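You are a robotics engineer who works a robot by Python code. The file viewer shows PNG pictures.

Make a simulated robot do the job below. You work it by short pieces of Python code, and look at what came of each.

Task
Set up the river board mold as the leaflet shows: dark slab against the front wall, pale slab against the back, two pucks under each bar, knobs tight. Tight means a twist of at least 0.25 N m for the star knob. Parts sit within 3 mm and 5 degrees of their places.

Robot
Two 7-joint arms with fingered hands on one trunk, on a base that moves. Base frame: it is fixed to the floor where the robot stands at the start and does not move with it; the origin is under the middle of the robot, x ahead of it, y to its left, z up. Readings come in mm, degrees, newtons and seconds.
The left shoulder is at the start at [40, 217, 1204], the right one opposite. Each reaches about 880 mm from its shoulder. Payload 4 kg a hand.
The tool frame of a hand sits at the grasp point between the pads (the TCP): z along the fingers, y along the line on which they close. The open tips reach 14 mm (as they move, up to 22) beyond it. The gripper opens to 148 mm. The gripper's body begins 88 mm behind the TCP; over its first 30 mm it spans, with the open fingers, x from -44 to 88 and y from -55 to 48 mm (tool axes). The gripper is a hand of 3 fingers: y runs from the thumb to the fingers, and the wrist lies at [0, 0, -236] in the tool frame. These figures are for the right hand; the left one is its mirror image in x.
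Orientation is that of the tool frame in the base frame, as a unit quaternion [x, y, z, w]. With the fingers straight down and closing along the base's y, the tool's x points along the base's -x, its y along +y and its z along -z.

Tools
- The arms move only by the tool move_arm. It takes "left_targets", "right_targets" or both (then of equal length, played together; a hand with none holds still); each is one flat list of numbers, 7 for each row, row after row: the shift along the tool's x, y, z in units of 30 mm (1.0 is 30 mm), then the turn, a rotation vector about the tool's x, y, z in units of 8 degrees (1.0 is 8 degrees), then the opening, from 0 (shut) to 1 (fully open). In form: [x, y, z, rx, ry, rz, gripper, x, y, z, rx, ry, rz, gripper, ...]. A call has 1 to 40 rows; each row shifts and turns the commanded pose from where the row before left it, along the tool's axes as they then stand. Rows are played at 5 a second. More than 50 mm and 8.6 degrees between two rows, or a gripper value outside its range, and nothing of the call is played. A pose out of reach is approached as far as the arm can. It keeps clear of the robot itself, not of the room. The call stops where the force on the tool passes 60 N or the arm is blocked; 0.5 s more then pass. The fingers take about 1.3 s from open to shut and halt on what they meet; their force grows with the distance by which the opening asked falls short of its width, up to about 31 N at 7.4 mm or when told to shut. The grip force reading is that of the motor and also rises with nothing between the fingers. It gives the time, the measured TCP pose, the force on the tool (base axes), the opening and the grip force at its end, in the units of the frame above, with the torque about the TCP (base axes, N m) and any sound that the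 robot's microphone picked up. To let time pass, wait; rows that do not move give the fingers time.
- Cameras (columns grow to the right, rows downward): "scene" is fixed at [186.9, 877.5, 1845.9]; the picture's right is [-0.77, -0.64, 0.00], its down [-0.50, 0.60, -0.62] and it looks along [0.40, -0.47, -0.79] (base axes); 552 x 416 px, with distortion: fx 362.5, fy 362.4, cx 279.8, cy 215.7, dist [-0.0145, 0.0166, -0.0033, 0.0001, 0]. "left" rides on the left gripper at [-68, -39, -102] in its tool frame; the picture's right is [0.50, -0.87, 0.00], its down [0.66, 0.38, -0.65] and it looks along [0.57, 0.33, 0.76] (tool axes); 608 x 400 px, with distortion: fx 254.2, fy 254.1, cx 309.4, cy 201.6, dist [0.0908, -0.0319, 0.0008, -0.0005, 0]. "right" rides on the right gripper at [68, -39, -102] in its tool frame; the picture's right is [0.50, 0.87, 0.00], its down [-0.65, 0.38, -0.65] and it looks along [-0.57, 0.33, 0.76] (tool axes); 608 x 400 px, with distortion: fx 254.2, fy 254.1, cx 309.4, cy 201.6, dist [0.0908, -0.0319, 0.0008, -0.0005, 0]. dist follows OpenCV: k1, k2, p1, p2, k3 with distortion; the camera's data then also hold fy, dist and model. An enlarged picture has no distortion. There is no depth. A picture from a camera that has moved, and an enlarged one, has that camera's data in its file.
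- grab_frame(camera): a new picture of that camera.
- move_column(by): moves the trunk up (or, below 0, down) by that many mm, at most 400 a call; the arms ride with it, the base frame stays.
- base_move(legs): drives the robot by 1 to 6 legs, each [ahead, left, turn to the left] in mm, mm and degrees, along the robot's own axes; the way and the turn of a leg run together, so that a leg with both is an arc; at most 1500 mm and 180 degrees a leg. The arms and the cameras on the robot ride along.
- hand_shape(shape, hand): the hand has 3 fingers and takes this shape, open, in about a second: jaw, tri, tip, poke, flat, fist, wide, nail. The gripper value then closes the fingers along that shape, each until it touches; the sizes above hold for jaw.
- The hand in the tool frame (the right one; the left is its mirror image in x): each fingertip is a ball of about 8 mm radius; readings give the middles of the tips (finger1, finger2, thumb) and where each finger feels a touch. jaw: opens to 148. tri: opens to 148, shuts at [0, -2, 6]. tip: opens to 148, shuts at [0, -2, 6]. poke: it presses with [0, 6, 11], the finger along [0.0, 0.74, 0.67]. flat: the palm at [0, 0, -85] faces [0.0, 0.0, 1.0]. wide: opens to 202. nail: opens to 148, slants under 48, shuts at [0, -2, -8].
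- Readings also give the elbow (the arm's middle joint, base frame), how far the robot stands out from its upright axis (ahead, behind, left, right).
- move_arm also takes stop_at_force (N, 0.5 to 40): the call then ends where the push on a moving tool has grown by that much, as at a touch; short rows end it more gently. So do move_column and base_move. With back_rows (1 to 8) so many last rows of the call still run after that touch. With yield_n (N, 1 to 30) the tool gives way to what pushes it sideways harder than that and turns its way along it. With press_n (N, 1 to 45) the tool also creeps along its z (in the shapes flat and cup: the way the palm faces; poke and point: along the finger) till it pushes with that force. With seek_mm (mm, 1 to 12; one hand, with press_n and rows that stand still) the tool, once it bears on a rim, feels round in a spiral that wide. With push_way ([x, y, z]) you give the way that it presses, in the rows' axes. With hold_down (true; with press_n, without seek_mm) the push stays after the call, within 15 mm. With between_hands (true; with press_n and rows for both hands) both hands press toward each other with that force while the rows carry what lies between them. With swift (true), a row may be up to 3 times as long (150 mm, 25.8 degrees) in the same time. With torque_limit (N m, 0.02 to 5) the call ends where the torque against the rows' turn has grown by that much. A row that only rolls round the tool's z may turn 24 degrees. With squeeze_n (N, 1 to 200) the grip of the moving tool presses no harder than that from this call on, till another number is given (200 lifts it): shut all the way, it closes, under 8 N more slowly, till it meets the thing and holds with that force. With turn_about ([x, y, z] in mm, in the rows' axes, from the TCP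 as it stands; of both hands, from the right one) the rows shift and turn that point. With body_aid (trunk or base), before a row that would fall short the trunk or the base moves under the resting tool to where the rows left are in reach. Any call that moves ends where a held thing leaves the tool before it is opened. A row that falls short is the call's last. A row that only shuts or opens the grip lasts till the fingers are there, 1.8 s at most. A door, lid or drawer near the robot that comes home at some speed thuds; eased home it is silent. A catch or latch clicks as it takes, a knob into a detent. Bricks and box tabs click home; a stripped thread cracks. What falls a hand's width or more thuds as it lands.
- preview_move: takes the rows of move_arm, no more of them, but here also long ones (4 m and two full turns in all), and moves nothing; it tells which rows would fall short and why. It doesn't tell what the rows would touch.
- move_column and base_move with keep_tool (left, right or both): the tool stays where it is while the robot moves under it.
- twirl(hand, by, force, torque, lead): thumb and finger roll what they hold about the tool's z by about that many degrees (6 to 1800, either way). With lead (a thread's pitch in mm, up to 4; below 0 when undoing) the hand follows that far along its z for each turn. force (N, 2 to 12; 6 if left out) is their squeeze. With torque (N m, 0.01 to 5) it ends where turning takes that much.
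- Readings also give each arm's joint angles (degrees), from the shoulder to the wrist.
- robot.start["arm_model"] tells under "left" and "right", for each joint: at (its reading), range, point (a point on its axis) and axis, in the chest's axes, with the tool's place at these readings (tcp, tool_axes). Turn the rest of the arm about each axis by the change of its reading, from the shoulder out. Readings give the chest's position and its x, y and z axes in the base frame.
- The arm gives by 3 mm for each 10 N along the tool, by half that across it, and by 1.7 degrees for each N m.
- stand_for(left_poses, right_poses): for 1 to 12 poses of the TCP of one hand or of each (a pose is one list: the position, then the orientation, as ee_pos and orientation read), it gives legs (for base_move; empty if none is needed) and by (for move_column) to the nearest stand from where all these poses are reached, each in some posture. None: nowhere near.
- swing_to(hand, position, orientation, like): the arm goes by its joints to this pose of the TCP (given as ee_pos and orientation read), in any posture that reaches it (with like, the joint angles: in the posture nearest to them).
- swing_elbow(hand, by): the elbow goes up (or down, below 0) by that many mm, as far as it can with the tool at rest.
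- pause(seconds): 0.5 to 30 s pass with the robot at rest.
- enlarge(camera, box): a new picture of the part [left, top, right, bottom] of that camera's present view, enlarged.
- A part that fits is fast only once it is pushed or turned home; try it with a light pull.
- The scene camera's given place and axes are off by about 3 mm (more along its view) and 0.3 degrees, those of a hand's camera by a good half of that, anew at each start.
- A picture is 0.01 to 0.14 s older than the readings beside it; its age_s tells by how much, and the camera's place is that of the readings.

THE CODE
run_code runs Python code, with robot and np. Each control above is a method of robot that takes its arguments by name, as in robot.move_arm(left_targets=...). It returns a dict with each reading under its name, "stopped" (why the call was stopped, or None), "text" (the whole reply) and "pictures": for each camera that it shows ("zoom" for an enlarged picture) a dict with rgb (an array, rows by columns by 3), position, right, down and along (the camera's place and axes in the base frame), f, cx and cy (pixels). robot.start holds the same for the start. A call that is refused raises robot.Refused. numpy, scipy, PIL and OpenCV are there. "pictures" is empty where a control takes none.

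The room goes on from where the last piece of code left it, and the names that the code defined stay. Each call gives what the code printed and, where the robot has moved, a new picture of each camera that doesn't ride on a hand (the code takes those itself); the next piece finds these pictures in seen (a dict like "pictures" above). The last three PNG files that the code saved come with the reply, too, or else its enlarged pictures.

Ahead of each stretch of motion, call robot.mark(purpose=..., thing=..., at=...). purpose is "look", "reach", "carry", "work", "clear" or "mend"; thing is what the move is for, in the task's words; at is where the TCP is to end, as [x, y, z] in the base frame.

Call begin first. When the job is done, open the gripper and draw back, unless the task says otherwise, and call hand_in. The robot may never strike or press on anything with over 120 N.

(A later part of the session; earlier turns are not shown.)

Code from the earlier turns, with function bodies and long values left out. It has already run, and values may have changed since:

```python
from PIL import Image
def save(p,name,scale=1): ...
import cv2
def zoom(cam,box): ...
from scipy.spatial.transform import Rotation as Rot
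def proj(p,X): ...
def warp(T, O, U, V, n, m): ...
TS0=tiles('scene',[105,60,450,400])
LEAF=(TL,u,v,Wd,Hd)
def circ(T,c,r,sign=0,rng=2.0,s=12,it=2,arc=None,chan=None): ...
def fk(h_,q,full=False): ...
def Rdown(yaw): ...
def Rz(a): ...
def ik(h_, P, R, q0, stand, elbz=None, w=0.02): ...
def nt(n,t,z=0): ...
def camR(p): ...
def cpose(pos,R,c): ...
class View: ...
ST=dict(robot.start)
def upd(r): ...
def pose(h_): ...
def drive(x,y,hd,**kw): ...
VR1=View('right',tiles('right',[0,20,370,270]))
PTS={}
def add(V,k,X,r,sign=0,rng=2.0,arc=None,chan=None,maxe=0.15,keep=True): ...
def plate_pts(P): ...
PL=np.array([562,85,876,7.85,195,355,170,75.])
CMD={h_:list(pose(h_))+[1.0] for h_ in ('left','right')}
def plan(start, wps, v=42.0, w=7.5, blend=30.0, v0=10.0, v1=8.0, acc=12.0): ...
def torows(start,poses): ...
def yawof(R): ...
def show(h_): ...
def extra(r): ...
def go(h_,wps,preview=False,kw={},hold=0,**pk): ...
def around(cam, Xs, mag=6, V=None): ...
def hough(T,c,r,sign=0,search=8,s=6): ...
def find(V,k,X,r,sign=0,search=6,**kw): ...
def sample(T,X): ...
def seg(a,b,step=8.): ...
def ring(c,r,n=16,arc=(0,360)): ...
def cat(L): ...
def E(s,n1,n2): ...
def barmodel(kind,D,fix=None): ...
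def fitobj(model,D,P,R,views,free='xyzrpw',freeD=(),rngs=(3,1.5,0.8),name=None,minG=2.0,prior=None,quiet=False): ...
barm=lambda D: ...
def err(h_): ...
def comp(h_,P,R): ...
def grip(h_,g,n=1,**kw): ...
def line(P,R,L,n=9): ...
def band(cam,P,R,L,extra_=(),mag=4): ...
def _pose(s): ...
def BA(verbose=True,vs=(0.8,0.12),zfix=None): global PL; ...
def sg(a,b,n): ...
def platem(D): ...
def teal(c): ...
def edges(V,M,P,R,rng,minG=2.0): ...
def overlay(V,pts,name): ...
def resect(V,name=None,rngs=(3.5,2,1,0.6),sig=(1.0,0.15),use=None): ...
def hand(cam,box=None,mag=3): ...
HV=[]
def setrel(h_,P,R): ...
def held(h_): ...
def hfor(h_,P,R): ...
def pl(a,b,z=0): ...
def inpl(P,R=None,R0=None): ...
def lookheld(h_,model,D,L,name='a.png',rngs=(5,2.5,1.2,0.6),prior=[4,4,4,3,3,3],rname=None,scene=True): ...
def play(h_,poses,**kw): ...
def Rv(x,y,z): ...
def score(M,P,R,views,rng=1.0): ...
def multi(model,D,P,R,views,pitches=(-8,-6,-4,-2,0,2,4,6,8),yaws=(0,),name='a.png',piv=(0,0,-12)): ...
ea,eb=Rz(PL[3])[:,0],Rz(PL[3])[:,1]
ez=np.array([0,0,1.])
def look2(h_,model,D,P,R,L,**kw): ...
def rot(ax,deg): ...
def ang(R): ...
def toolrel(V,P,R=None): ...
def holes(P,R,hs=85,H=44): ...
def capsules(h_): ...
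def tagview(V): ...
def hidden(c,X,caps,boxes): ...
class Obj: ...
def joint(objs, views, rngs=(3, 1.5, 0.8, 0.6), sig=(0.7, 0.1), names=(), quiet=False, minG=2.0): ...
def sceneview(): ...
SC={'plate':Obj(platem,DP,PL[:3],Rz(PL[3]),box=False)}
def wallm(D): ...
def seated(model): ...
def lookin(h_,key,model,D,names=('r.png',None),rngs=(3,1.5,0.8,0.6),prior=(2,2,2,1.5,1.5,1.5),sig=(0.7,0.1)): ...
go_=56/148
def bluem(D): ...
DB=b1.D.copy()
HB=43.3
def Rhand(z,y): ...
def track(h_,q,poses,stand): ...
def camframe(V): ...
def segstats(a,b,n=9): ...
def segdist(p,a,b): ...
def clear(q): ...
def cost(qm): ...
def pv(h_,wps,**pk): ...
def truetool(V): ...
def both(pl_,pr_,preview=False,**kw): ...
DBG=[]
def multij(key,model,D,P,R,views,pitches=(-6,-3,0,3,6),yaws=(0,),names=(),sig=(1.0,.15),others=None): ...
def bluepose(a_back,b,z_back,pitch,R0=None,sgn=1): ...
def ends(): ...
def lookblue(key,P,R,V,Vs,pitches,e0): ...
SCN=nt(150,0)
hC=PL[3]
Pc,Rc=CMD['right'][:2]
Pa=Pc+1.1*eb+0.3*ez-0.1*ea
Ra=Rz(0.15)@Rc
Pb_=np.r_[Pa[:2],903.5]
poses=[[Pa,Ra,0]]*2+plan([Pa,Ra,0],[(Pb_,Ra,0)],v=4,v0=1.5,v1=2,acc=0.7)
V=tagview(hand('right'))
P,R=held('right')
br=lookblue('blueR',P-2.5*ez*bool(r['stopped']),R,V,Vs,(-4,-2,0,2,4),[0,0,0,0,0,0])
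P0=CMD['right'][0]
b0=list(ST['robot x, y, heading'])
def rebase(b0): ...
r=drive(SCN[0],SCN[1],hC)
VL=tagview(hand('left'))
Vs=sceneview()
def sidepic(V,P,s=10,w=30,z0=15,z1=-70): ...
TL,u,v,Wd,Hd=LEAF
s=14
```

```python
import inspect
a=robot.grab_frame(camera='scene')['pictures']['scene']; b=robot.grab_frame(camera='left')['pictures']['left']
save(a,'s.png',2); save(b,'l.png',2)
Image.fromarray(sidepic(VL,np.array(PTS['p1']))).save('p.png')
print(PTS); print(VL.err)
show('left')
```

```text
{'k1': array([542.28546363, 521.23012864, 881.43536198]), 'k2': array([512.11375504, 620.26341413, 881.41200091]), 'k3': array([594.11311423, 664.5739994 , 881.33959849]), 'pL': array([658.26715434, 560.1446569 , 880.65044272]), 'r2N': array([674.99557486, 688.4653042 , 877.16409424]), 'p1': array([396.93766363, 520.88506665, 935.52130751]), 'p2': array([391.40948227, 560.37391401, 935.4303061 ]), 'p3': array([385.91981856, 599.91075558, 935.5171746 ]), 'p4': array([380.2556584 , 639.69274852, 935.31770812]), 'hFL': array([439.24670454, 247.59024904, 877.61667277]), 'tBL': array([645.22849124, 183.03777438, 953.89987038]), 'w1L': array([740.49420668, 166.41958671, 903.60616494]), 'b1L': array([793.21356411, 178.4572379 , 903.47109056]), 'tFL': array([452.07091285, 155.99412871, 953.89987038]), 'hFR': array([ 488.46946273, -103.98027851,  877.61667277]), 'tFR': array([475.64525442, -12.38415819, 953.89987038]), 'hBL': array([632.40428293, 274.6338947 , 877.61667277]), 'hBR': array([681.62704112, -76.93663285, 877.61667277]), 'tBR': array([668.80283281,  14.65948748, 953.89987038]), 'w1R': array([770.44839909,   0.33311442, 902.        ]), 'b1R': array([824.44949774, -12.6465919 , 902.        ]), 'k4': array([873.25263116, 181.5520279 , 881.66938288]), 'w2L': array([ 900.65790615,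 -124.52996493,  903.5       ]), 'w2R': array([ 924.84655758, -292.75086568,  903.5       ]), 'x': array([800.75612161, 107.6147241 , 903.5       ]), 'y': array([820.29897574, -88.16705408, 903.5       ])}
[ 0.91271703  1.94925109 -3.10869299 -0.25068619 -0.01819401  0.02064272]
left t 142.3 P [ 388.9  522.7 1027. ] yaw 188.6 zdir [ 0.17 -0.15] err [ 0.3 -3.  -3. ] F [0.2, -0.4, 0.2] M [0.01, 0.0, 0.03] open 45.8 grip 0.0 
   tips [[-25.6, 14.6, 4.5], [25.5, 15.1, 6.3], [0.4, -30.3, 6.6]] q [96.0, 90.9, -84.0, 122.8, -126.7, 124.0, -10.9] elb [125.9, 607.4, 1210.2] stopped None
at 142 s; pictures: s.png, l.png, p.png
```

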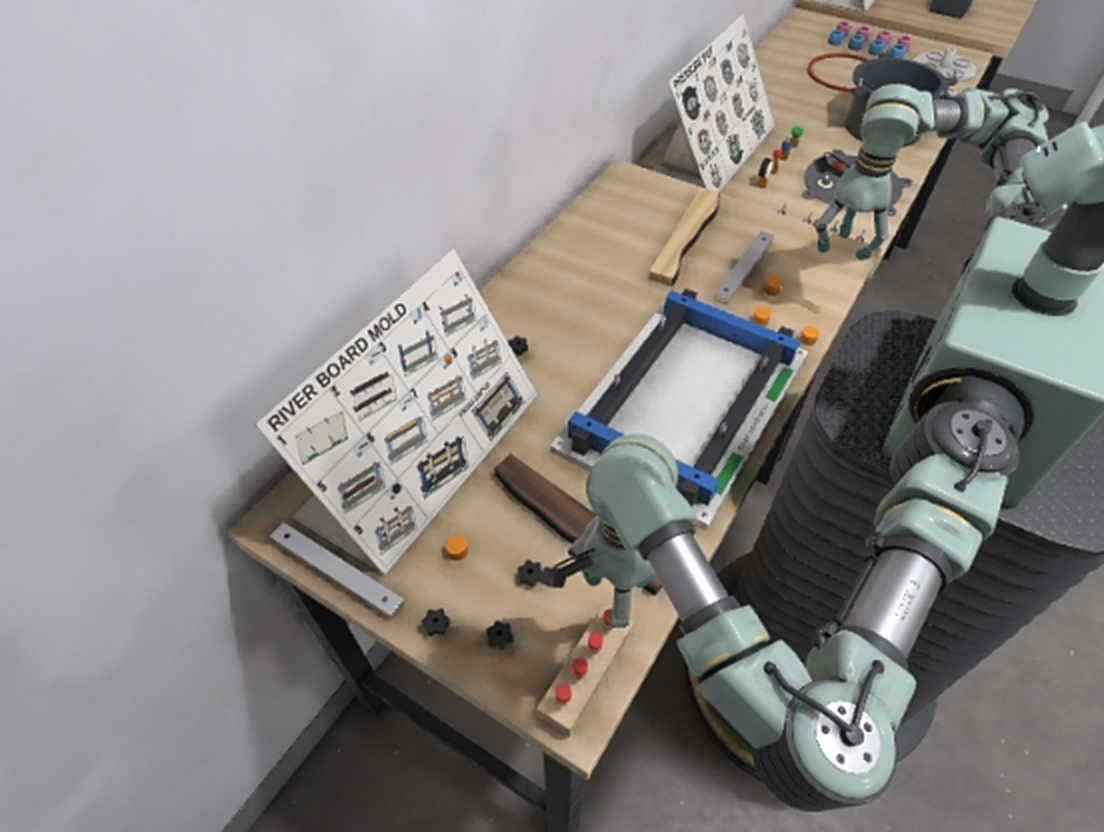

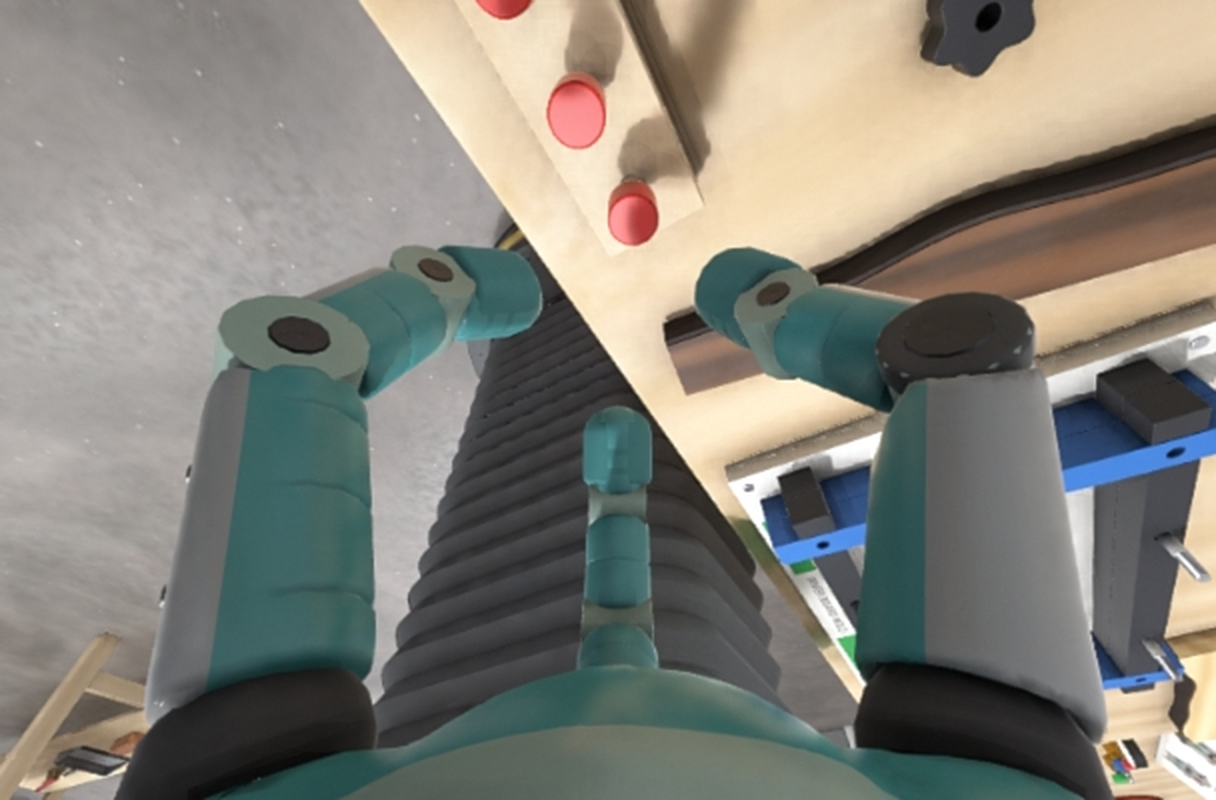

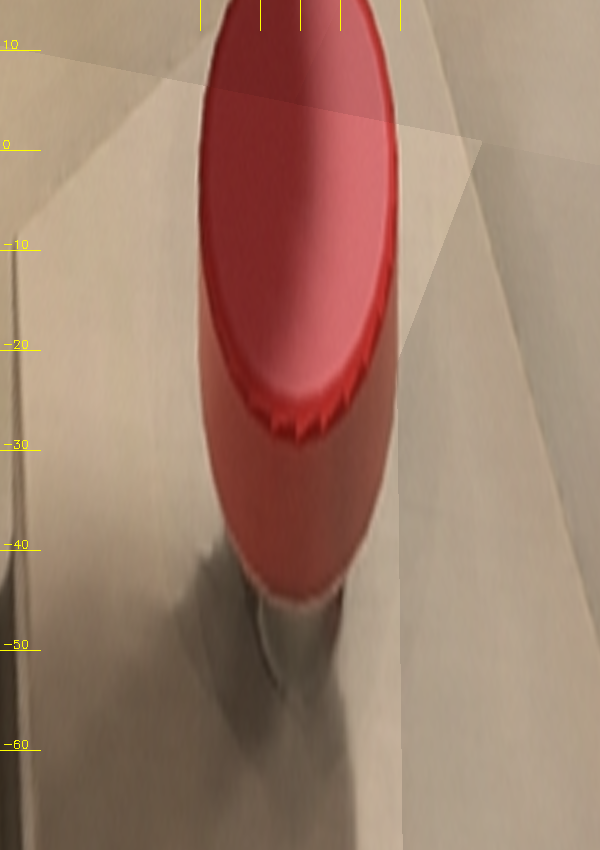

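```python
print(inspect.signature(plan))
V=hand('left',[200,0,420,160],6); V.err=VL.err.copy(); 
try: V.update()
except Exception as e: print(e, [a for a in dir(V) if not a.startswith('_')])
c=find(VL,'p1',PTS['p1'],10,0,3,keep=False)
rel=toolrel(VL,np.array(PTS['p1'])); print(rel, truetool(VL))
Pc,Rc,_=CMD['left']
tgt=Pc+truetool(VL)[1]@(rel-np.array([0,-0.5,0.5])); print(tgt)
print(pv('left',[(tgt+[0,0,40],None,32/148),(tgt,None,32/148)]))
```

```text
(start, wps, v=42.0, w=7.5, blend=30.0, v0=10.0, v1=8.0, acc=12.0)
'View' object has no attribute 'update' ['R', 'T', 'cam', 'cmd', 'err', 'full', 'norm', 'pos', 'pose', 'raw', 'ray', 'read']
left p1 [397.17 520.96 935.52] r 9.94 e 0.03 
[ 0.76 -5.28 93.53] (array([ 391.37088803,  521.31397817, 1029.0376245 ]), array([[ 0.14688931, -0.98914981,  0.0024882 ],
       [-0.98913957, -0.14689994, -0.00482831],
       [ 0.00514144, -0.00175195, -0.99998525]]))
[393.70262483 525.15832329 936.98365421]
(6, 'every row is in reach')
at 142 s; pictures: scene, 1256_zoom.png, 1257_zoom.png, 1258_zoom.png
```

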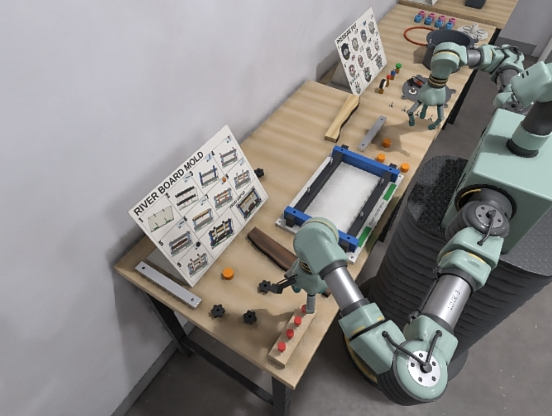

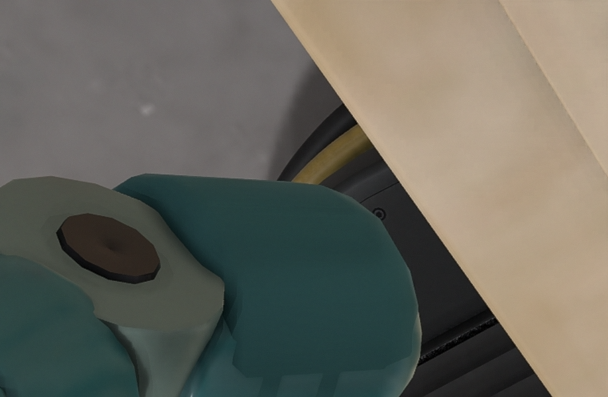

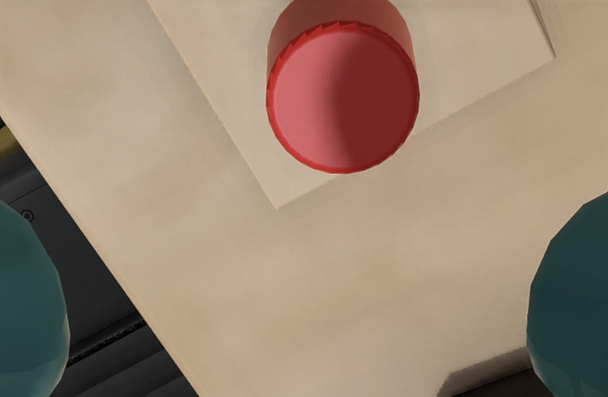

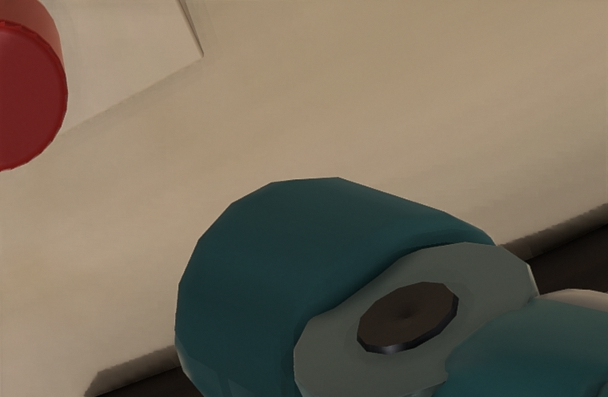

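```python
robot.mark(purpose='reach',thing='red pin',at=[397,521,936])
go('left',[(tgt+[0,0,40],None,32/148),(tgt,None,32/148)],v=30,v1=5,acc=9)
V=hand('left',[230,90,390,230],6)
def pinrel(V,z=None,r=10):
    # head top circle: solve z from known radius
    p,R=truetool(V); X=p.copy() if z is None else np.array([p[0],p[1],z])
    c=hough(V.T,X,r,0,5); c,rr,e=circ(V.T,c,r,0,rng=1.0)
    pos=V.pose()[0]; c2=pos+(c-pos)*9.97/rr
    print('head',c.round(2),rr.round(2),e.round(3),'rel',toolrel(V,c),'by radius',toolrel(V,c2)); return c
pinrel(V)
save(V.full,'l.png',2); Image.fromarray(DBG[-1]).save('d.png')
```

```text
left t 144.0 P [397.5 520.2 934.5] yaw 188.6 zdir [ 0.19 -0.31] err [ 3.8 -5.  -2.5] F [-0.4, -0.5, 0.0] M [0.01, 0.0, 0.02] open 31.2 grip 0.0 
   tips [[-20.3, 12.3, 6.5], [21.8, 11.7, 5.3], [0.9, -24.7, 5.7]] q [84.8, 90.4, -92.0, 122.7, -124.9, 100.7, 1.3] elb [128.6, 605.3, 1200.8] stopped None
   | left joints allow a turn about the tool's z of: [170.0, -170.0]
head [396.8  521.4  931.34] 9.87 0.077 rel [-1.   -0.13 -0.  ] by radius [-0.34  0.26  1.01]
at 144 s; pictures: scene, l.png, d.png
```

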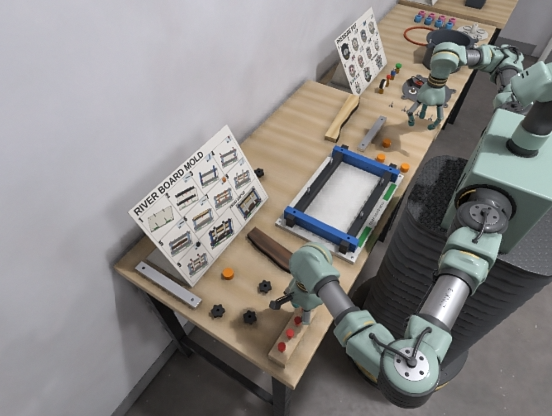

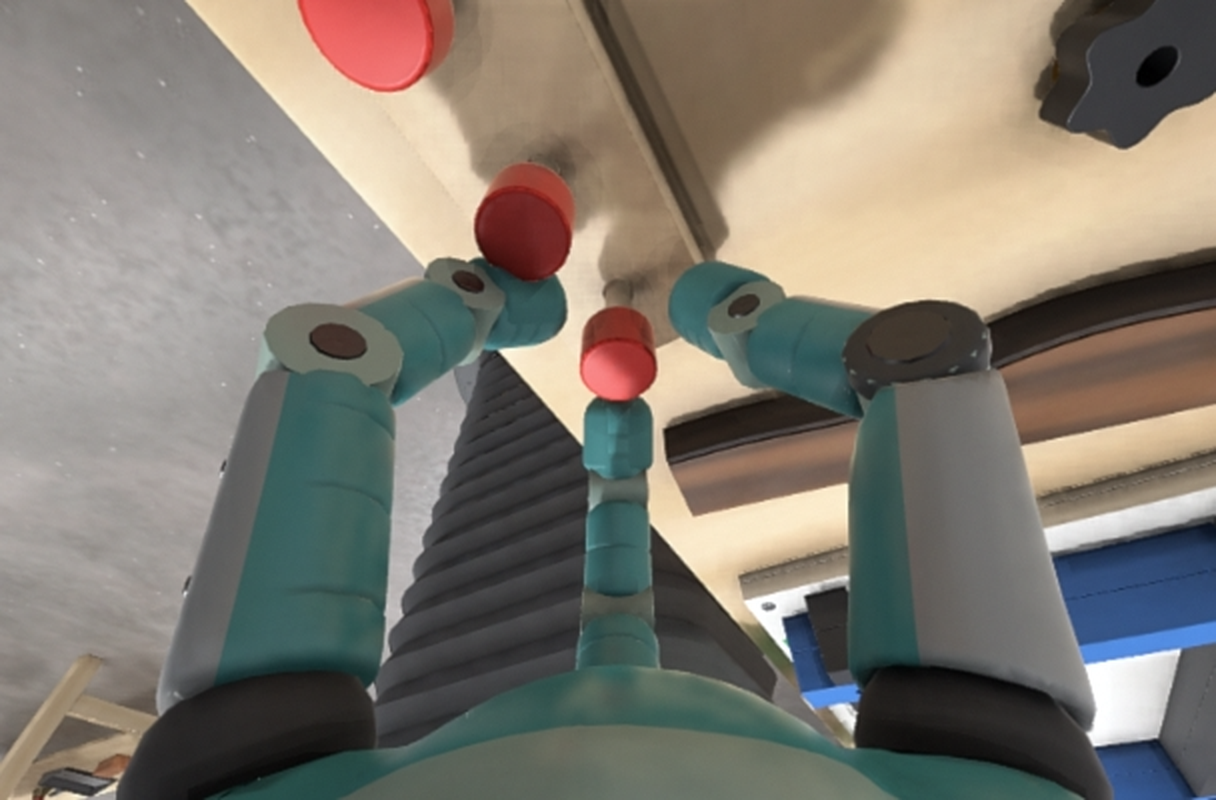

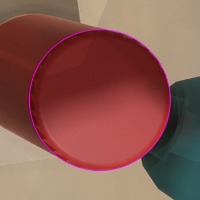

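```python
HO={'FL':(-97.9,177.2),'BL':(97.0,176.9),'FR':(-97.4,-177.6),'BR':(97.65,-178.0)}
grip('left',0,1); 
if ST['left_grip_force']<20: grip('left',0,2)
P0=CMD['left'][0].copy()
H=pl(*HO['FL'],43.4); print(H)
w=[(P0+[0,0,85],None,0),(H+[-2,3,100],None,0)]
print(pv('left',w))
```

```text
left t 145.2 P [397.4 519.9 934.3] yaw 188.6 zdir [ 0.19 -0.31] err [ 3.7 -5.3 -2.7] F [0.7, -1.1, -0.5] M [0.02, 0.01, -0.02] open 16.0 grip 21.9 
   tips [[-12.5, 7.5, 5.2], [12.0, 7.5, 5.5], [0.0, -13.4, 5.0]] q [84.8, 90.4, -92.0, 122.8, -124.9, 100.6, 1.3] elb [128.6, 605.3, 1200.8] stopped None
   | left_mean force: [-0.09, 0.03, -0.07] | left_touch: [[-8.6, 6.4, 5.5], [8.5, 6.4, 5.3], [-1.2, -9.1, 4.7]] | right_mean force: [0.11, 0.05, 0.03] | left joints allow a turn about the tool's z of: [170.0, -170.0]
[438.91271495 247.2407638  921.01667277]
(12, 'every row is in reach')
at 145 s; pictures: scene
```

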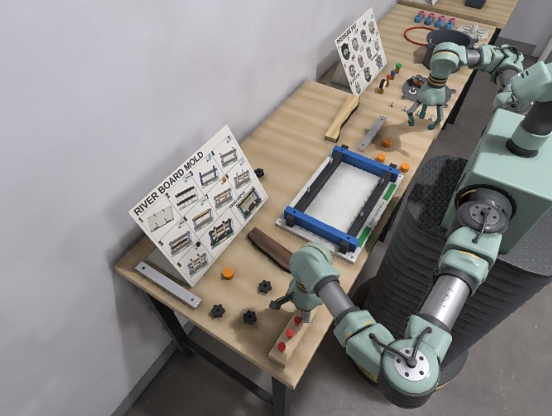

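```python
robot.mark(purpose='carry',thing='red pin',at=[439,247,937])
go('left',[(P0+[0,0,85],None,0),(H+[-2,3,92],None,0)],v0=6,acc=8,v=40)
V=tagview(hand('left')); V.err=VL.err.copy(); VS=sceneview()
save(V.full,'l.png',2)
z=zoom('left',[270,90,350,200]); save(z,'z.png',1)
q=proj(robot.grab_frame(camera='scene')['pictures']['scene'],H+[0,0,40])[0]; z=zoom('scene',[q[0]-46,q[1]-35,q[0]+46,q[1]+35]); save(z,'s.png',1.5)
```

```text
left t 148.7 P [ 440.7  244.5 1012.4] yaw 188.6 zdir [ 0.17 -0.15] err [ 3.8 -5.7 -0.6] F [-0.5, 0.4, -0.3] M [-0.02, 0.0, 0.01] open 16.3 grip 22.0 
   tips [[-12.5, 7.5, 5.2], [13.3, 7.5, 5.2], [-0.2, -14.3, 4.9]] q [88.8, 45.5, -78.2, 141.4, -123.3, 120.2, 55.2] elb [394.0, 517.4, 1208.5] stopped None
   | left_touch: [[-9.5, 6.3, 5.9], [7.8, 4.5, 5.1], [-0.3, -8.9, 4.7]] | left joints allow a turn about the tool's z of: [240.0, -140.0]
at 149 s; pictures: scene, l.png, z.png, s.png
```

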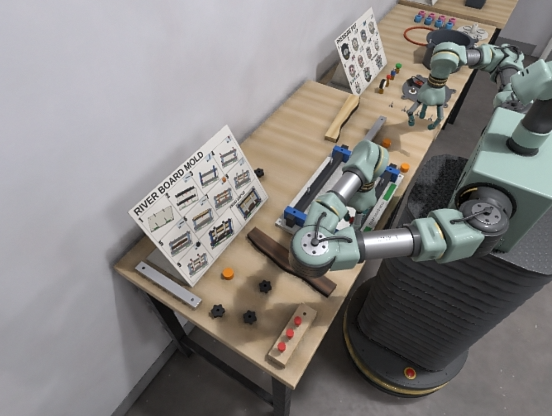

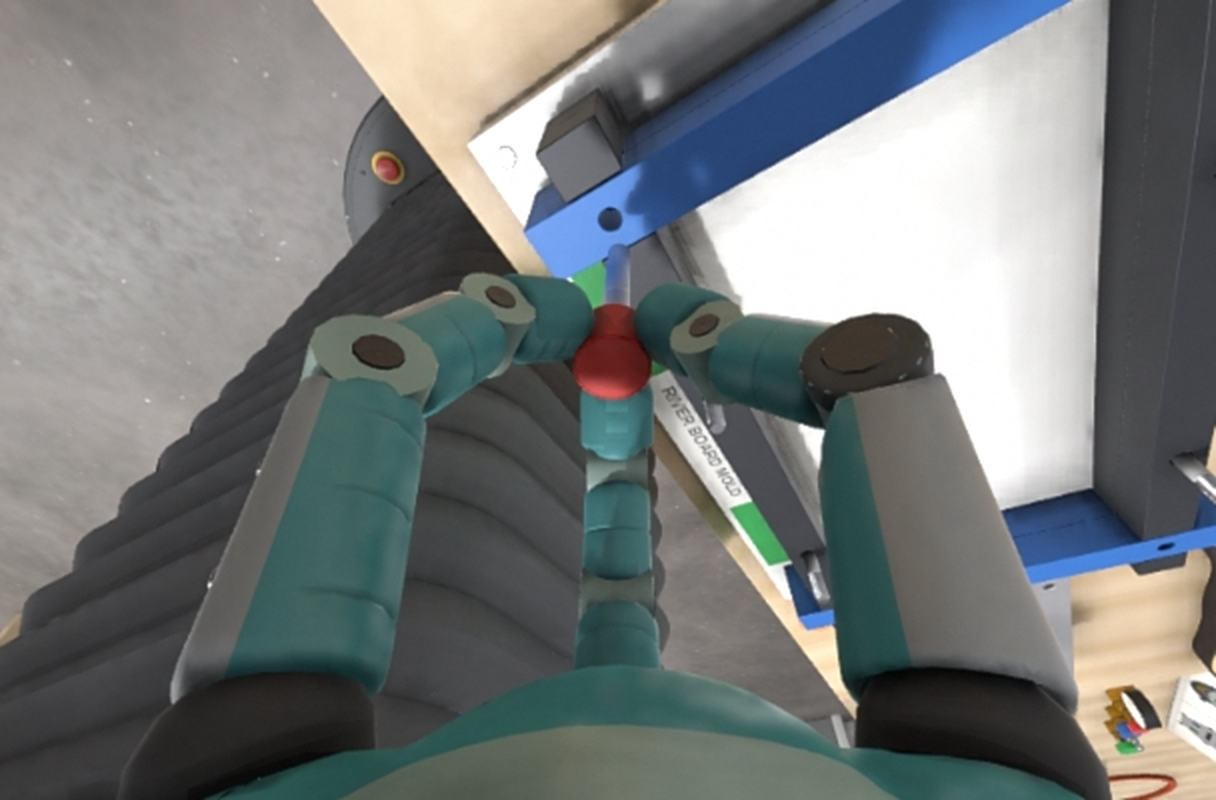

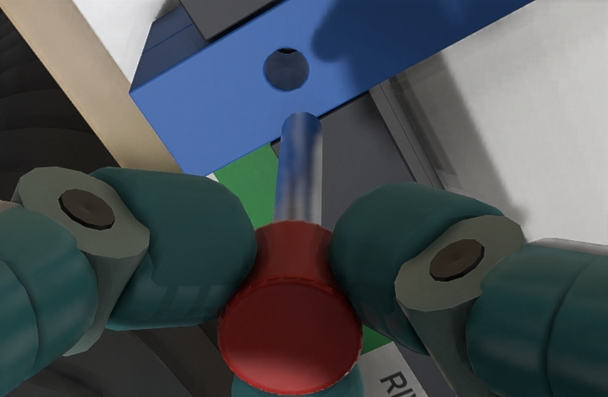

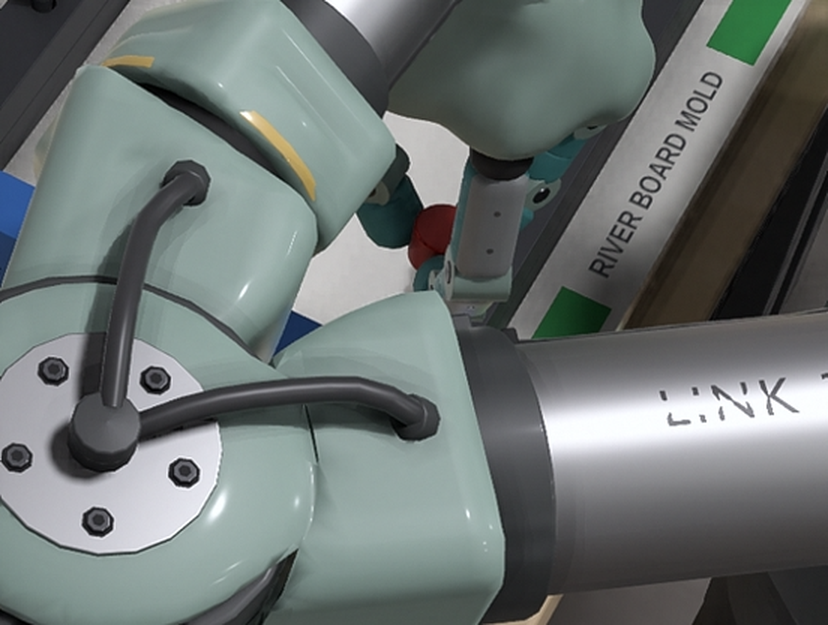

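```python
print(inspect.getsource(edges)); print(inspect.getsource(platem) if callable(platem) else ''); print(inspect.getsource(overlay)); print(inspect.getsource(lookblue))
z=zoom('left',[284,98,334,150]); save(z,'z.png',1.5)
z2=zoom('left',[280,145,335,202]); save(z2,'z2.png',1.5)
```

```text
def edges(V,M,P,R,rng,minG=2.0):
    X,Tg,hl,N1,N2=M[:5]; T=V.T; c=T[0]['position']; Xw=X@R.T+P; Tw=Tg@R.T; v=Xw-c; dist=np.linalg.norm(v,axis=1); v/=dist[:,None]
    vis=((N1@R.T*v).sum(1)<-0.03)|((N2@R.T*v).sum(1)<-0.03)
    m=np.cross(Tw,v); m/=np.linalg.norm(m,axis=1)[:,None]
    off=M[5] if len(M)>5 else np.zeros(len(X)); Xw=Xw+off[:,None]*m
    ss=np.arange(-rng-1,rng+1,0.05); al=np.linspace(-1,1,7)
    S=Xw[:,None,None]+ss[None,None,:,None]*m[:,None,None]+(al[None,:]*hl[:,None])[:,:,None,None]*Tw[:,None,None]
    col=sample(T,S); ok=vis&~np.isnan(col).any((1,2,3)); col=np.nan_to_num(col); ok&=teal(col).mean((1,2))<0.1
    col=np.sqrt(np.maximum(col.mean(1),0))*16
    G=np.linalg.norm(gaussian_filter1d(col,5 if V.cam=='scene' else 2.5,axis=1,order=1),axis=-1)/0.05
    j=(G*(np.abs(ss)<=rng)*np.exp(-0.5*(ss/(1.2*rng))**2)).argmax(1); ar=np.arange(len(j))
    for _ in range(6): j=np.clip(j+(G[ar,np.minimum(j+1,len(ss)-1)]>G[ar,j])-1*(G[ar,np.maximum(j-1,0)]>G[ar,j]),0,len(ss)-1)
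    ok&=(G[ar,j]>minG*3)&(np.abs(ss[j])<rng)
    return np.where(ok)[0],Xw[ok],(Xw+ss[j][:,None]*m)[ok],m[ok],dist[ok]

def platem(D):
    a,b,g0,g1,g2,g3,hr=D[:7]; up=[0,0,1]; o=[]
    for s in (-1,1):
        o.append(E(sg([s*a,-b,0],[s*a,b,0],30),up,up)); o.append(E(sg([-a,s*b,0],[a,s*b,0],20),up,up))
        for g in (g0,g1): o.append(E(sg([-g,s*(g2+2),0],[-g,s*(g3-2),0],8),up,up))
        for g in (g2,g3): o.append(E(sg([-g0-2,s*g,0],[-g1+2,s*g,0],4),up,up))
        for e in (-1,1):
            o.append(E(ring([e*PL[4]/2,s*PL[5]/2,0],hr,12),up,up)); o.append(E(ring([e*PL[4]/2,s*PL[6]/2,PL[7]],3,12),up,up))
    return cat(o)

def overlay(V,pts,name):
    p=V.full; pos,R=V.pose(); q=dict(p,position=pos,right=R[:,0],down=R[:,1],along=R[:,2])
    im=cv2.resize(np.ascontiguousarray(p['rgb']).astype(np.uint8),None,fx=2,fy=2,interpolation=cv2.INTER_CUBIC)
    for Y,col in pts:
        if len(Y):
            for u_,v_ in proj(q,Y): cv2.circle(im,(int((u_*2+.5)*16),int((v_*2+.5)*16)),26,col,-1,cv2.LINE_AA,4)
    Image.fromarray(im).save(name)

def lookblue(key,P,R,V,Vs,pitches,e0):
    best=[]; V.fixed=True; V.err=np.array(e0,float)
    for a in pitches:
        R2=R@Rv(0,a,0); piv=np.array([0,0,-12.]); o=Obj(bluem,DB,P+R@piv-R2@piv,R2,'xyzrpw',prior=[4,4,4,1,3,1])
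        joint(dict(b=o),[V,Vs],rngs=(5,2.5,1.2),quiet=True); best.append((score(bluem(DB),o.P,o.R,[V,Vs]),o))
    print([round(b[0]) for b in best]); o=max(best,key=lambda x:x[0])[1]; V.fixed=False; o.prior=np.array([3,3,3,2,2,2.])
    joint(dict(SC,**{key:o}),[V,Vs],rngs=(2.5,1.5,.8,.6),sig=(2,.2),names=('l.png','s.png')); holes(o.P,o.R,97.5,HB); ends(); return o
at 149 s; pictures: z.png, z2.png
```

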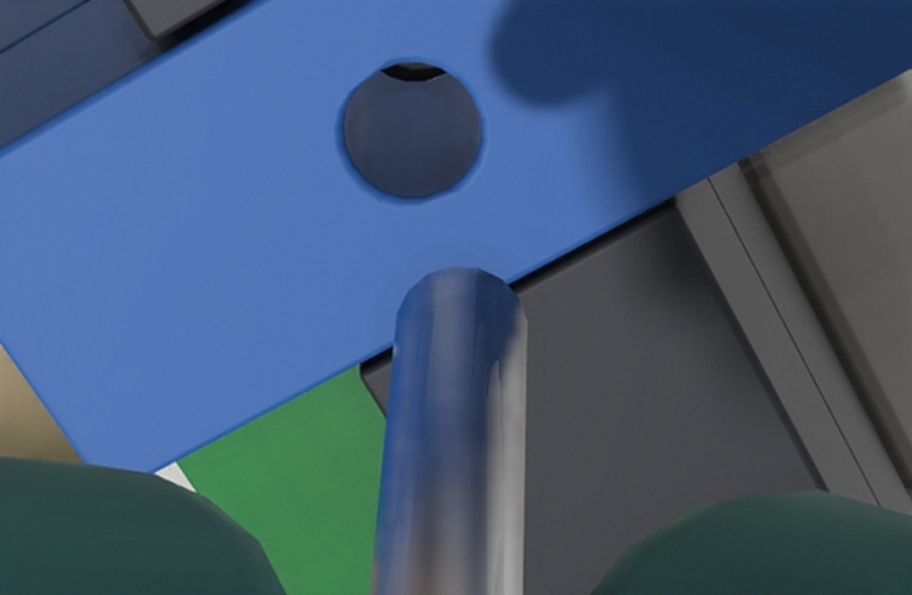

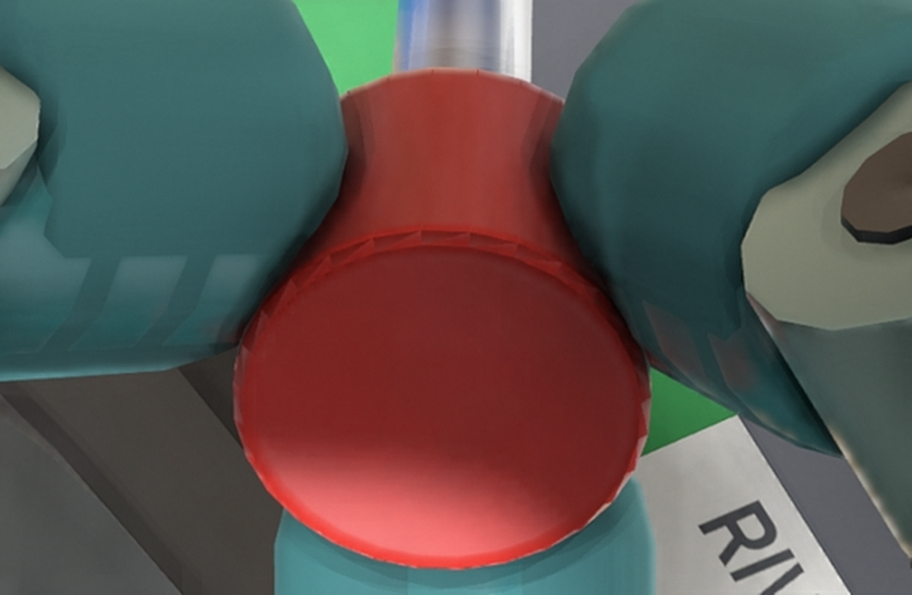

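```python
def pinm(D):
    rin,ch,hh,rs,L,rt,tc=D[:7]; up=[0,0,1]; o=[]; c=CAMLOC[0]  # camera bearing in pin frame (deg)
    def Z(s): return s+(np.zeros(len(s[0])),)
    o.append(Z(E(ring([0,0,0],rin,28),up,up)))
    o.append(Z(E(ring([0,0,-ch],10,12,(c-60,c+60)),up,up)))
    o.append(Z(E(ring([0,0,-hh],10,8,(c-35,c+35)),up,up)))
    for s in(-1,1):
        e=E(sg([0,0,-hh-12],[0,0,-L+tc+2],14),up,up); o.append(e+(np.full(14,s*rs),))
    o.append(Z(E(ring([0,0,-L+tc],rs,10,(c-60,c+60)),up,up)))
    return cat(o)
CAMLOC=[0]
def pinview(cam='left'):
    V=tagview(hand(cam,[250,85,370,210],7)); return V
Vp=pinview(); Vp.err=VL.err.copy()
joint(SC,[V,VS],rngs=(3,1.5,.8),sig=(2,.2),names=('l.png',))
Vp.err=V.err.copy(); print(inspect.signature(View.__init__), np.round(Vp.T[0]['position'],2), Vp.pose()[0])
pt,Rt=truetool(V); print(pt,pt-CMD['left'][0],Rt)
```

```text
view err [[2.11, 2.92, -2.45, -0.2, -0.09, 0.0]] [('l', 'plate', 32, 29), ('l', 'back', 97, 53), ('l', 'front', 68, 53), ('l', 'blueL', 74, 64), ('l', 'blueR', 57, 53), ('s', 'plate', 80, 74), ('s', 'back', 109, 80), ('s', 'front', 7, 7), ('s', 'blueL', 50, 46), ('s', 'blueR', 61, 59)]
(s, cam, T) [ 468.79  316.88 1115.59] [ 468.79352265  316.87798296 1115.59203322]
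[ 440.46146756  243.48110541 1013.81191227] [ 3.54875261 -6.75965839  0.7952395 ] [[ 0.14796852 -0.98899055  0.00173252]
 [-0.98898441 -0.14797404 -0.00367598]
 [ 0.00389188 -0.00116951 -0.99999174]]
at 149 s; pictures: l.png
```

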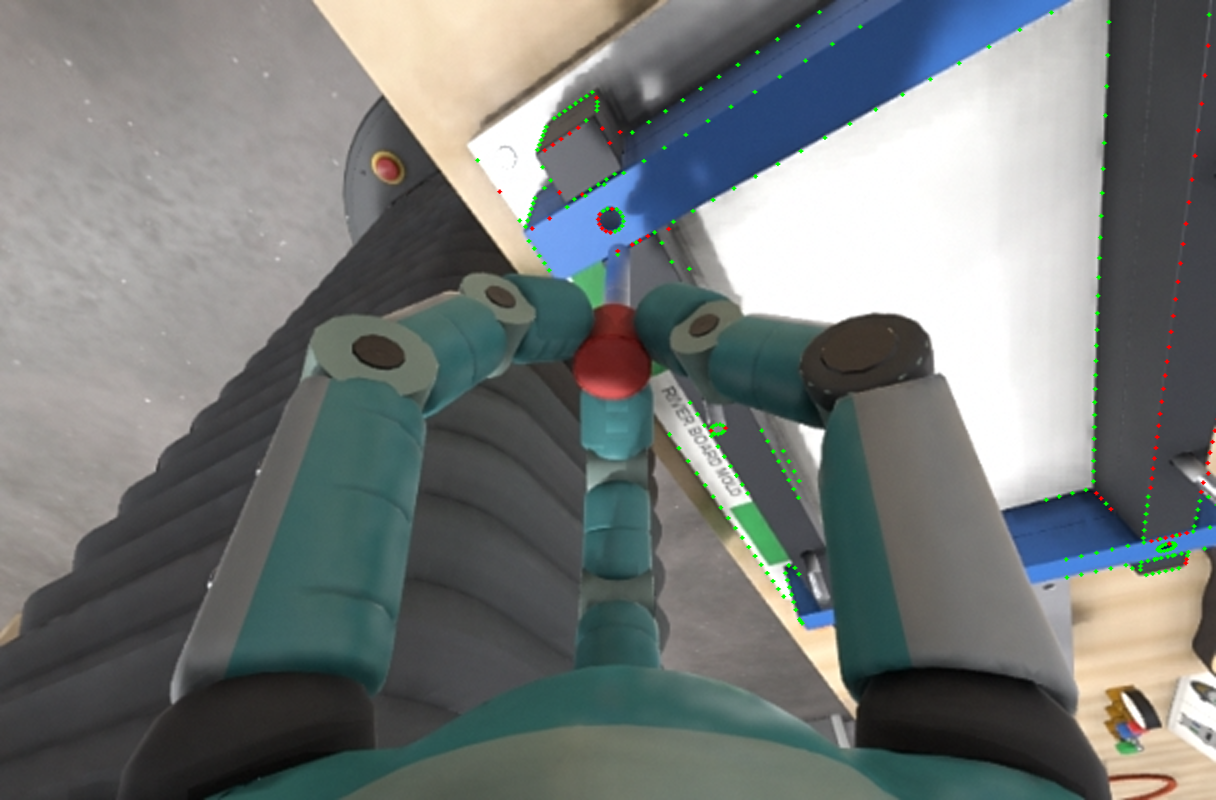

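```python
Vpre=[v for v in HV if abs(v.cmd[0][2]-937)<1][-1]; Vpre.fixed=True; Vpre.occ=[]
def bearing(V,P): d=V.pose()[0]-P; return np.degrees(np.arctan2(d[1],d[0]))
def pinover(V,o,name,box,e=None):
    z=zoom(V.cam,box) if e is None else e
    pos,R=V.pose(); W=View(V.cam,[z]); W.err=V.err; p2,R2=W.pose(); q=dict(z,position=p2,right=R2[:,0],down=R2[:,1],along=R2[:,2])
    return q
def drawfit(V,o,name,s=12,w=16,z0=14,z1=-80):
    c=V.pose()[0]; d=(o.P-c)*[1,1,0]; d/=np.linalg.norm(d); u_=np.cross(d,ez); mid=o.P-ez*30; vv=(mid-c)/np.linalg.norm(mid-c); dn=np.cross(vv,u_); dn*=-np.sign(dn[2])
    O=mid-u_*w-dn*38; im=warp(V.T,O,u_/s,dn/s,int(2*w*s),int(66*s))
    M=o.model(o.D); X=M[0]@o.R.T+o.P; v=X-c; v/=np.linalg.norm(v,axis=1)[:,None]; m=np.cross(M[1]@o.R.T,v); m/=np.linalg.norm(m,axis=1)[:,None]; X=X+M[5][:,None]*m
    for x in X:
        r=x-c; y=c+r*((mid-c)@vv)/(r@vv); cv2.circle(im,(int((y-O)@u_*s*16),int((y-O)@dn*s*16)),20,(0,255,0),-1,cv2.LINE_AA,4)
    if name: Image.fromarray(im).save(name)
    return im
DP=np.array([9.2,0.8,16,4,68,3,1.5])
p0,R0=truetool(Vpre); P=p0+R0@np.array([-0.3,0.3,0.6]); CAMLOC[0]=bearing(Vpre,P)
pin0=lambda D:[a[:48] for a in pinm(D)]
o0=Obj(pin0,DP.copy(),P,np.eye(3),'xyz',freeD=[0,1,2],box=False)
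joint(dict(p=o0),[Vpre],rngs=(1.0,0.6,0.4),minG=1); print(toolrel(Vpre,o0.P))
Vp.fixed=True; Vp.occ=[]; import copy
Vq=View('left',Vp.raw); Vq.err=V.err.copy()
print(Vp.T[0]['position'],Vp.pose()[0])
P=pt+Rt@np.array([-0.3,0.3,0.6]); o=Obj(pinm,DP.copy(),P,np.eye(3),'xyzrp',freeD=[4],box=False); CAMLOC[0]=bearing(Vp,P)
Image.fromarray(np.hstack([drawfit(Vpre,o0,None),drawfit(Vp,o,None)])).save('p.png')
```

```text
p [-101.99  453.87   53.77] [-7.97  0.    0.  ] [ 9.23  1.11 15.41] sd [0.57 1.46 2.04 0.19 0.42 0.7 ]
  view err [] [('l', 'p', 40, 37)]
[-0.33  0.28 -0.05]
[ 468.79352265  316.87798296 1115.59203322] [ 468.79352265  316.87798296 1115.59203322]
at 149 s; pictures: p.png
```

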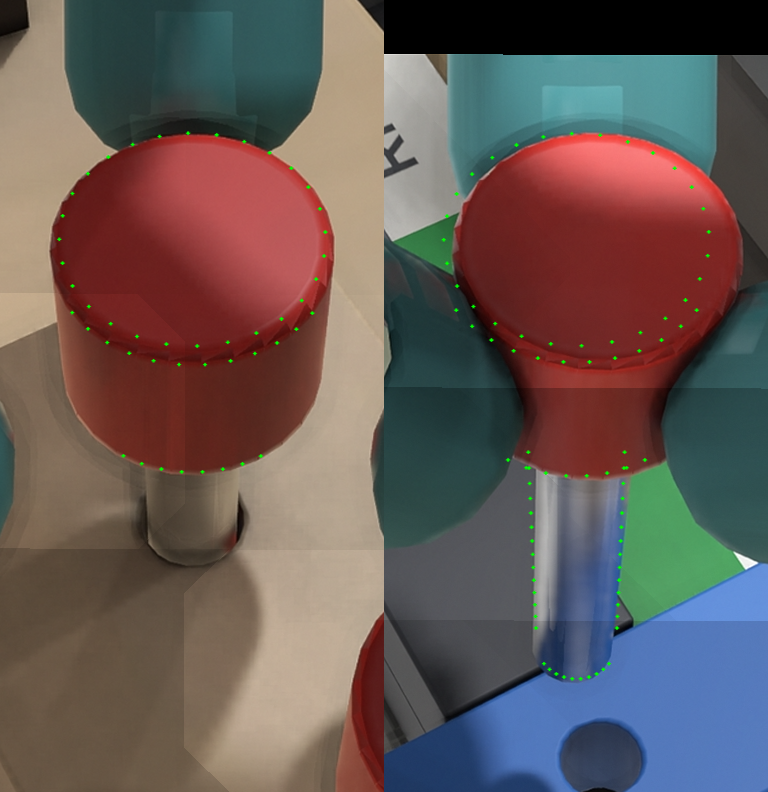

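```python
def pinm(D):
    rin,ch,hh,rs,L,rt,tc=D[:7]; up=[0,0,1]; o=[]; c=CAMLOC[0]
    def Z(s): return s+(np.zeros(len(s[0])),)
    o.append(Z(E(ring([0,0,-ch],10,36),up,up)))
    o.append(Z(E(ring([0,0,0],rin,12,(c-60,c+60)),up,up)))
    o.append(Z(E(ring([0,0,-hh],10,8,(c-35,c+35)),up,up)))
    for s in(-1,1):
        e=E(sg([0,0,-hh-16],[0,0,-L+tc+3],20),up,up); o.append(e+(np.full(20,s*rs),))
    o.append(Z(E(ring([0,0,-L+tc],rs,12,(c-50,c+50)),up,up)))
    return cat(o)
pin0=lambda D:[a[:56] for a in pinm(D)]
DP=np.array([9.0,1.0,15.2,3.97,68,3,1.5])
CAMLOC[0]=bearing(Vpre,o0.P); o0=Obj(pin0,DP.copy(),o0.P,np.eye(3),'xyzrp',freeD=[0,2],box=False)
joint(dict(p=o0),[Vpre],rngs=(0.5,0.4,0.3),minG=1); print(toolrel(Vpre,o0.P)); i0=drawfit(Vpre,o0,None)
CAMLOC[0]=bearing(Vp,P); c=find(Vp,'x',P-[0,0,1],10,0,4,keep=False)
ims=[i0]
for L in (68,):
    tip=P-ez*68; zz=(c-tip)/np.linalg.norm(c-tip); R=Rot.from_rotvec(np.cross(ez,zz)).as_matrix()
    o=Obj(pinm,DP.copy(),c+[0,0,1],R,'xyzrp',freeD=[4],box=False,prior=[3,3,3,4,4,4])
    joint(dict(p=o),[Vp],rngs=(0.8,0.5,0.4,0.3),minG=1); print(toolrel(Vp,o.P),toolrel(Vp,o.P-o.R[:,2]*o.D[4])); ims.append(drawfit(Vp,o,None))
Image.fromarray(np.hstack(ims)).save('p.png')
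h=find(Vp,'h',H,4.5,0,3,keep=False); print(inpl(h,np.eye(3)),inpl(o.P-o.R[:,2]*o.D[4],o.R))
```

```text
p [-102.31  453.3    52.71] [-7.97  0.49 -0.58] [ 9.13 15.71] sd [0.14 0.37 0.54 0.8  0.63 0.08 0.44]
  view err [] [('l', 'p', 50, 50)]
[0.23 0.61 1.  ]
left x [ 438.82  244.45 1012.21] r 10.18 e 0.098 
p [-97.69 175.79 137.05] [-7.97 -0.89 -2.13] [71.1] sd [0.19 0.34 0.64 0.39 0.21 1.21]
  view err [] [('l', 'p', 75, 74)]
[-2.53  0.78 -0.87] [-0.03  0.16 70.19]
left h [438.42 246.95 921.02] r 4.63 e 0.04 
(array([-98.42, 176.98,  43.4 ]), array([-7.97,  0.  ,  0.  ])) (array([-96.96, 173.02,  66.01]), array([-7.97, -0.89, -2.13]))
at 149 s; pictures: p.png
```

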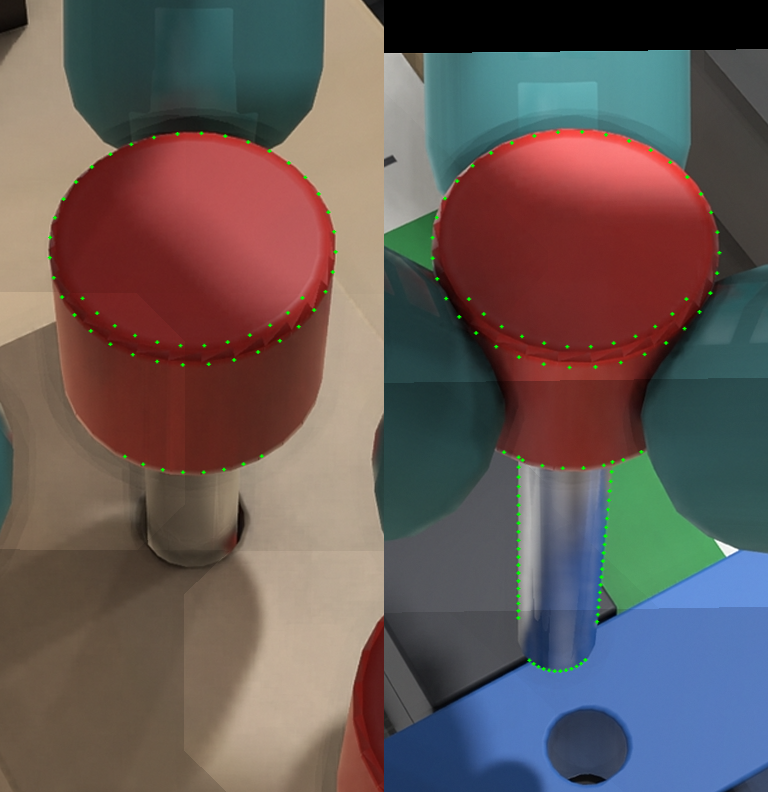

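```python
setrel('left',o.P,o.R); LP=71
def pinat(k,dz,off=(0,0)):
    # tip dz above blue top
    return hfor('left',pl(HO[k][0]+off[0],HO[k][1]+off[1],43.4+dz+LP),np.eye(3))
HO['FL']=(-98.2,177.1)
Pc,Rc=pinat('FL',3.5)
go('left',[(Pc,Rc,0)],v=14,v0=6,v1=4,acc=5,hold=1)
def pinlook(k,P=None,R=None,freeL=True,e0=None):
    V=tagview(hand('left')); V.err=(HV[-2].err if e0 is None else np.array(e0,float)).copy()
    joint(SC,[V],rngs=(3,1.5,.8),sig=(2,.2),quiet=True)
    Vp=pinview(); Vp.err=V.err.copy(); Vp.fixed=True; Vp.occ=[]
    pt,Rt=truetool(V)
    best=None
    c=hough(Vp.T,pt+Rt@np.array([0,0,1.]),10,0,4); c,rr,e=circ(Vp.T,c,10,0,rng=1.0); pos=V.pose()[0]; c=pos+(c-pos)*10/rr; CAMLOC[0]=bearing(Vp,c)
    d=(pos-c)*[1,1,0]; d/=np.linalg.norm(d); u_=np.cross(ez,d)
    for a in ([0] if R is not None else [-3,-1.5,0,1.5,3]):
      for b in ([0] if R is not None else [-2.5,0,2.5]):
        R0=R if R is not None else rot(d,a)@rot(u_,b)
        D=DP.copy(); D[4]=LP; D[0]=9.13; D[2]=15.5
        o=Obj(pinm,D,c+[0,0,1],R0,'xyzrp',box=False,prior=[3,3,3,4,4,4])
        joint(dict(p=o),[Vp],rngs=(1.0,0.5),minG=1,quiet=True); s=score(pinm(D),o.P,o.R,[Vp])
        if best is None or s>best[0]: best=(s,o)
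    o=best[1]
    if freeL:
        o2=Obj(pinm,o.D.copy(),o.P.copy(),o.R.copy(),'xyzrp',freeD=[4],box=False,prior=[3,3,3,4,4,4]); joint(dict(p=o2),[Vp],rngs=(0.5,0.4,0.3),minG=1)
    joint(dict(p=o),[Vp],rngs=(0.5,0.4,0.3),minG=1)
    tip=o.P-o.R[:,2]*LP
    h=find(Vp,'h',pl(*HO[k],43.4),4.5,0,3,keep=False)
    print('err',V.err.round(2),'true-cmd',(pt-CMD['left'][0]).round(1),'rel',toolrel(Vp,o.P),toolrel(Vp,tip),'\n tip',inpl(tip,o.R),'hole',inpl(h,np.eye(3))[0])
    drawfit(Vp,o,'p.png'); return o,h,V
o,h,V=pinlook('FL',R=np.eye(3))
```

```text
rel [ 4.68 -1.71 -1.65]
left t 149.9 P [438.6 247.2 992.7] yaw 188.52 zdir [-0.8   2.05] err [ 2.4 -4.3 -1.4] F [-0.5, 0.2, -0.6] M [0.0, 0.01, 0.0] open 16.3 grip 21.0 
   tips [[-12.5, 7.5, 5.2], [13.3, 7.5, 5.2], [-0.2, -14.3, 4.9]] q [87.5, 44.5, -81.6, 141.6, -126.7, 120.6, 55.9] elb [397.9, 514.0, 1199.2] stopped None
   | left_touch: [[-9.3, 6.0, 4.8], [7.7, 4.9, 5.0], [-0.4, -9.1, 4.0]] | left joints allow a turn about the tool's z of: [240.0, -140.0]
p [-99.45 178.4  118.05] [-7.97  0.08 -0.2 ] [72.39] sd [0.18 0.32 0.6  0.35 0.19 1.13]
  view err [] [('l', 'p', 79, 76)]
p [-99.5  178.32 117.92] [-7.97 -0.13  0.24]  sd [0.2  0.35 0.65 0.11 0.1 ]
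  view err [] [('l', 'p', 81, 78)]
left h [438.58 246.94 921.02] r 4.52 e 0.226 REJ
err [ 1.03  1.84 -3.23 -0.25 -0.04 -0.01] true-cmd [ 2.3 -5.5  0.8] rel [-2.28  0.96 -0.61] [-0.03  0.13 70.35] 
 tip (array([-99.29, 178.59,  46.92]), array([-7.97, -0.13,  0.24])) hole [-98.27 176.95  43.4 ]
at 150 s; pictures: scene, p.png
```

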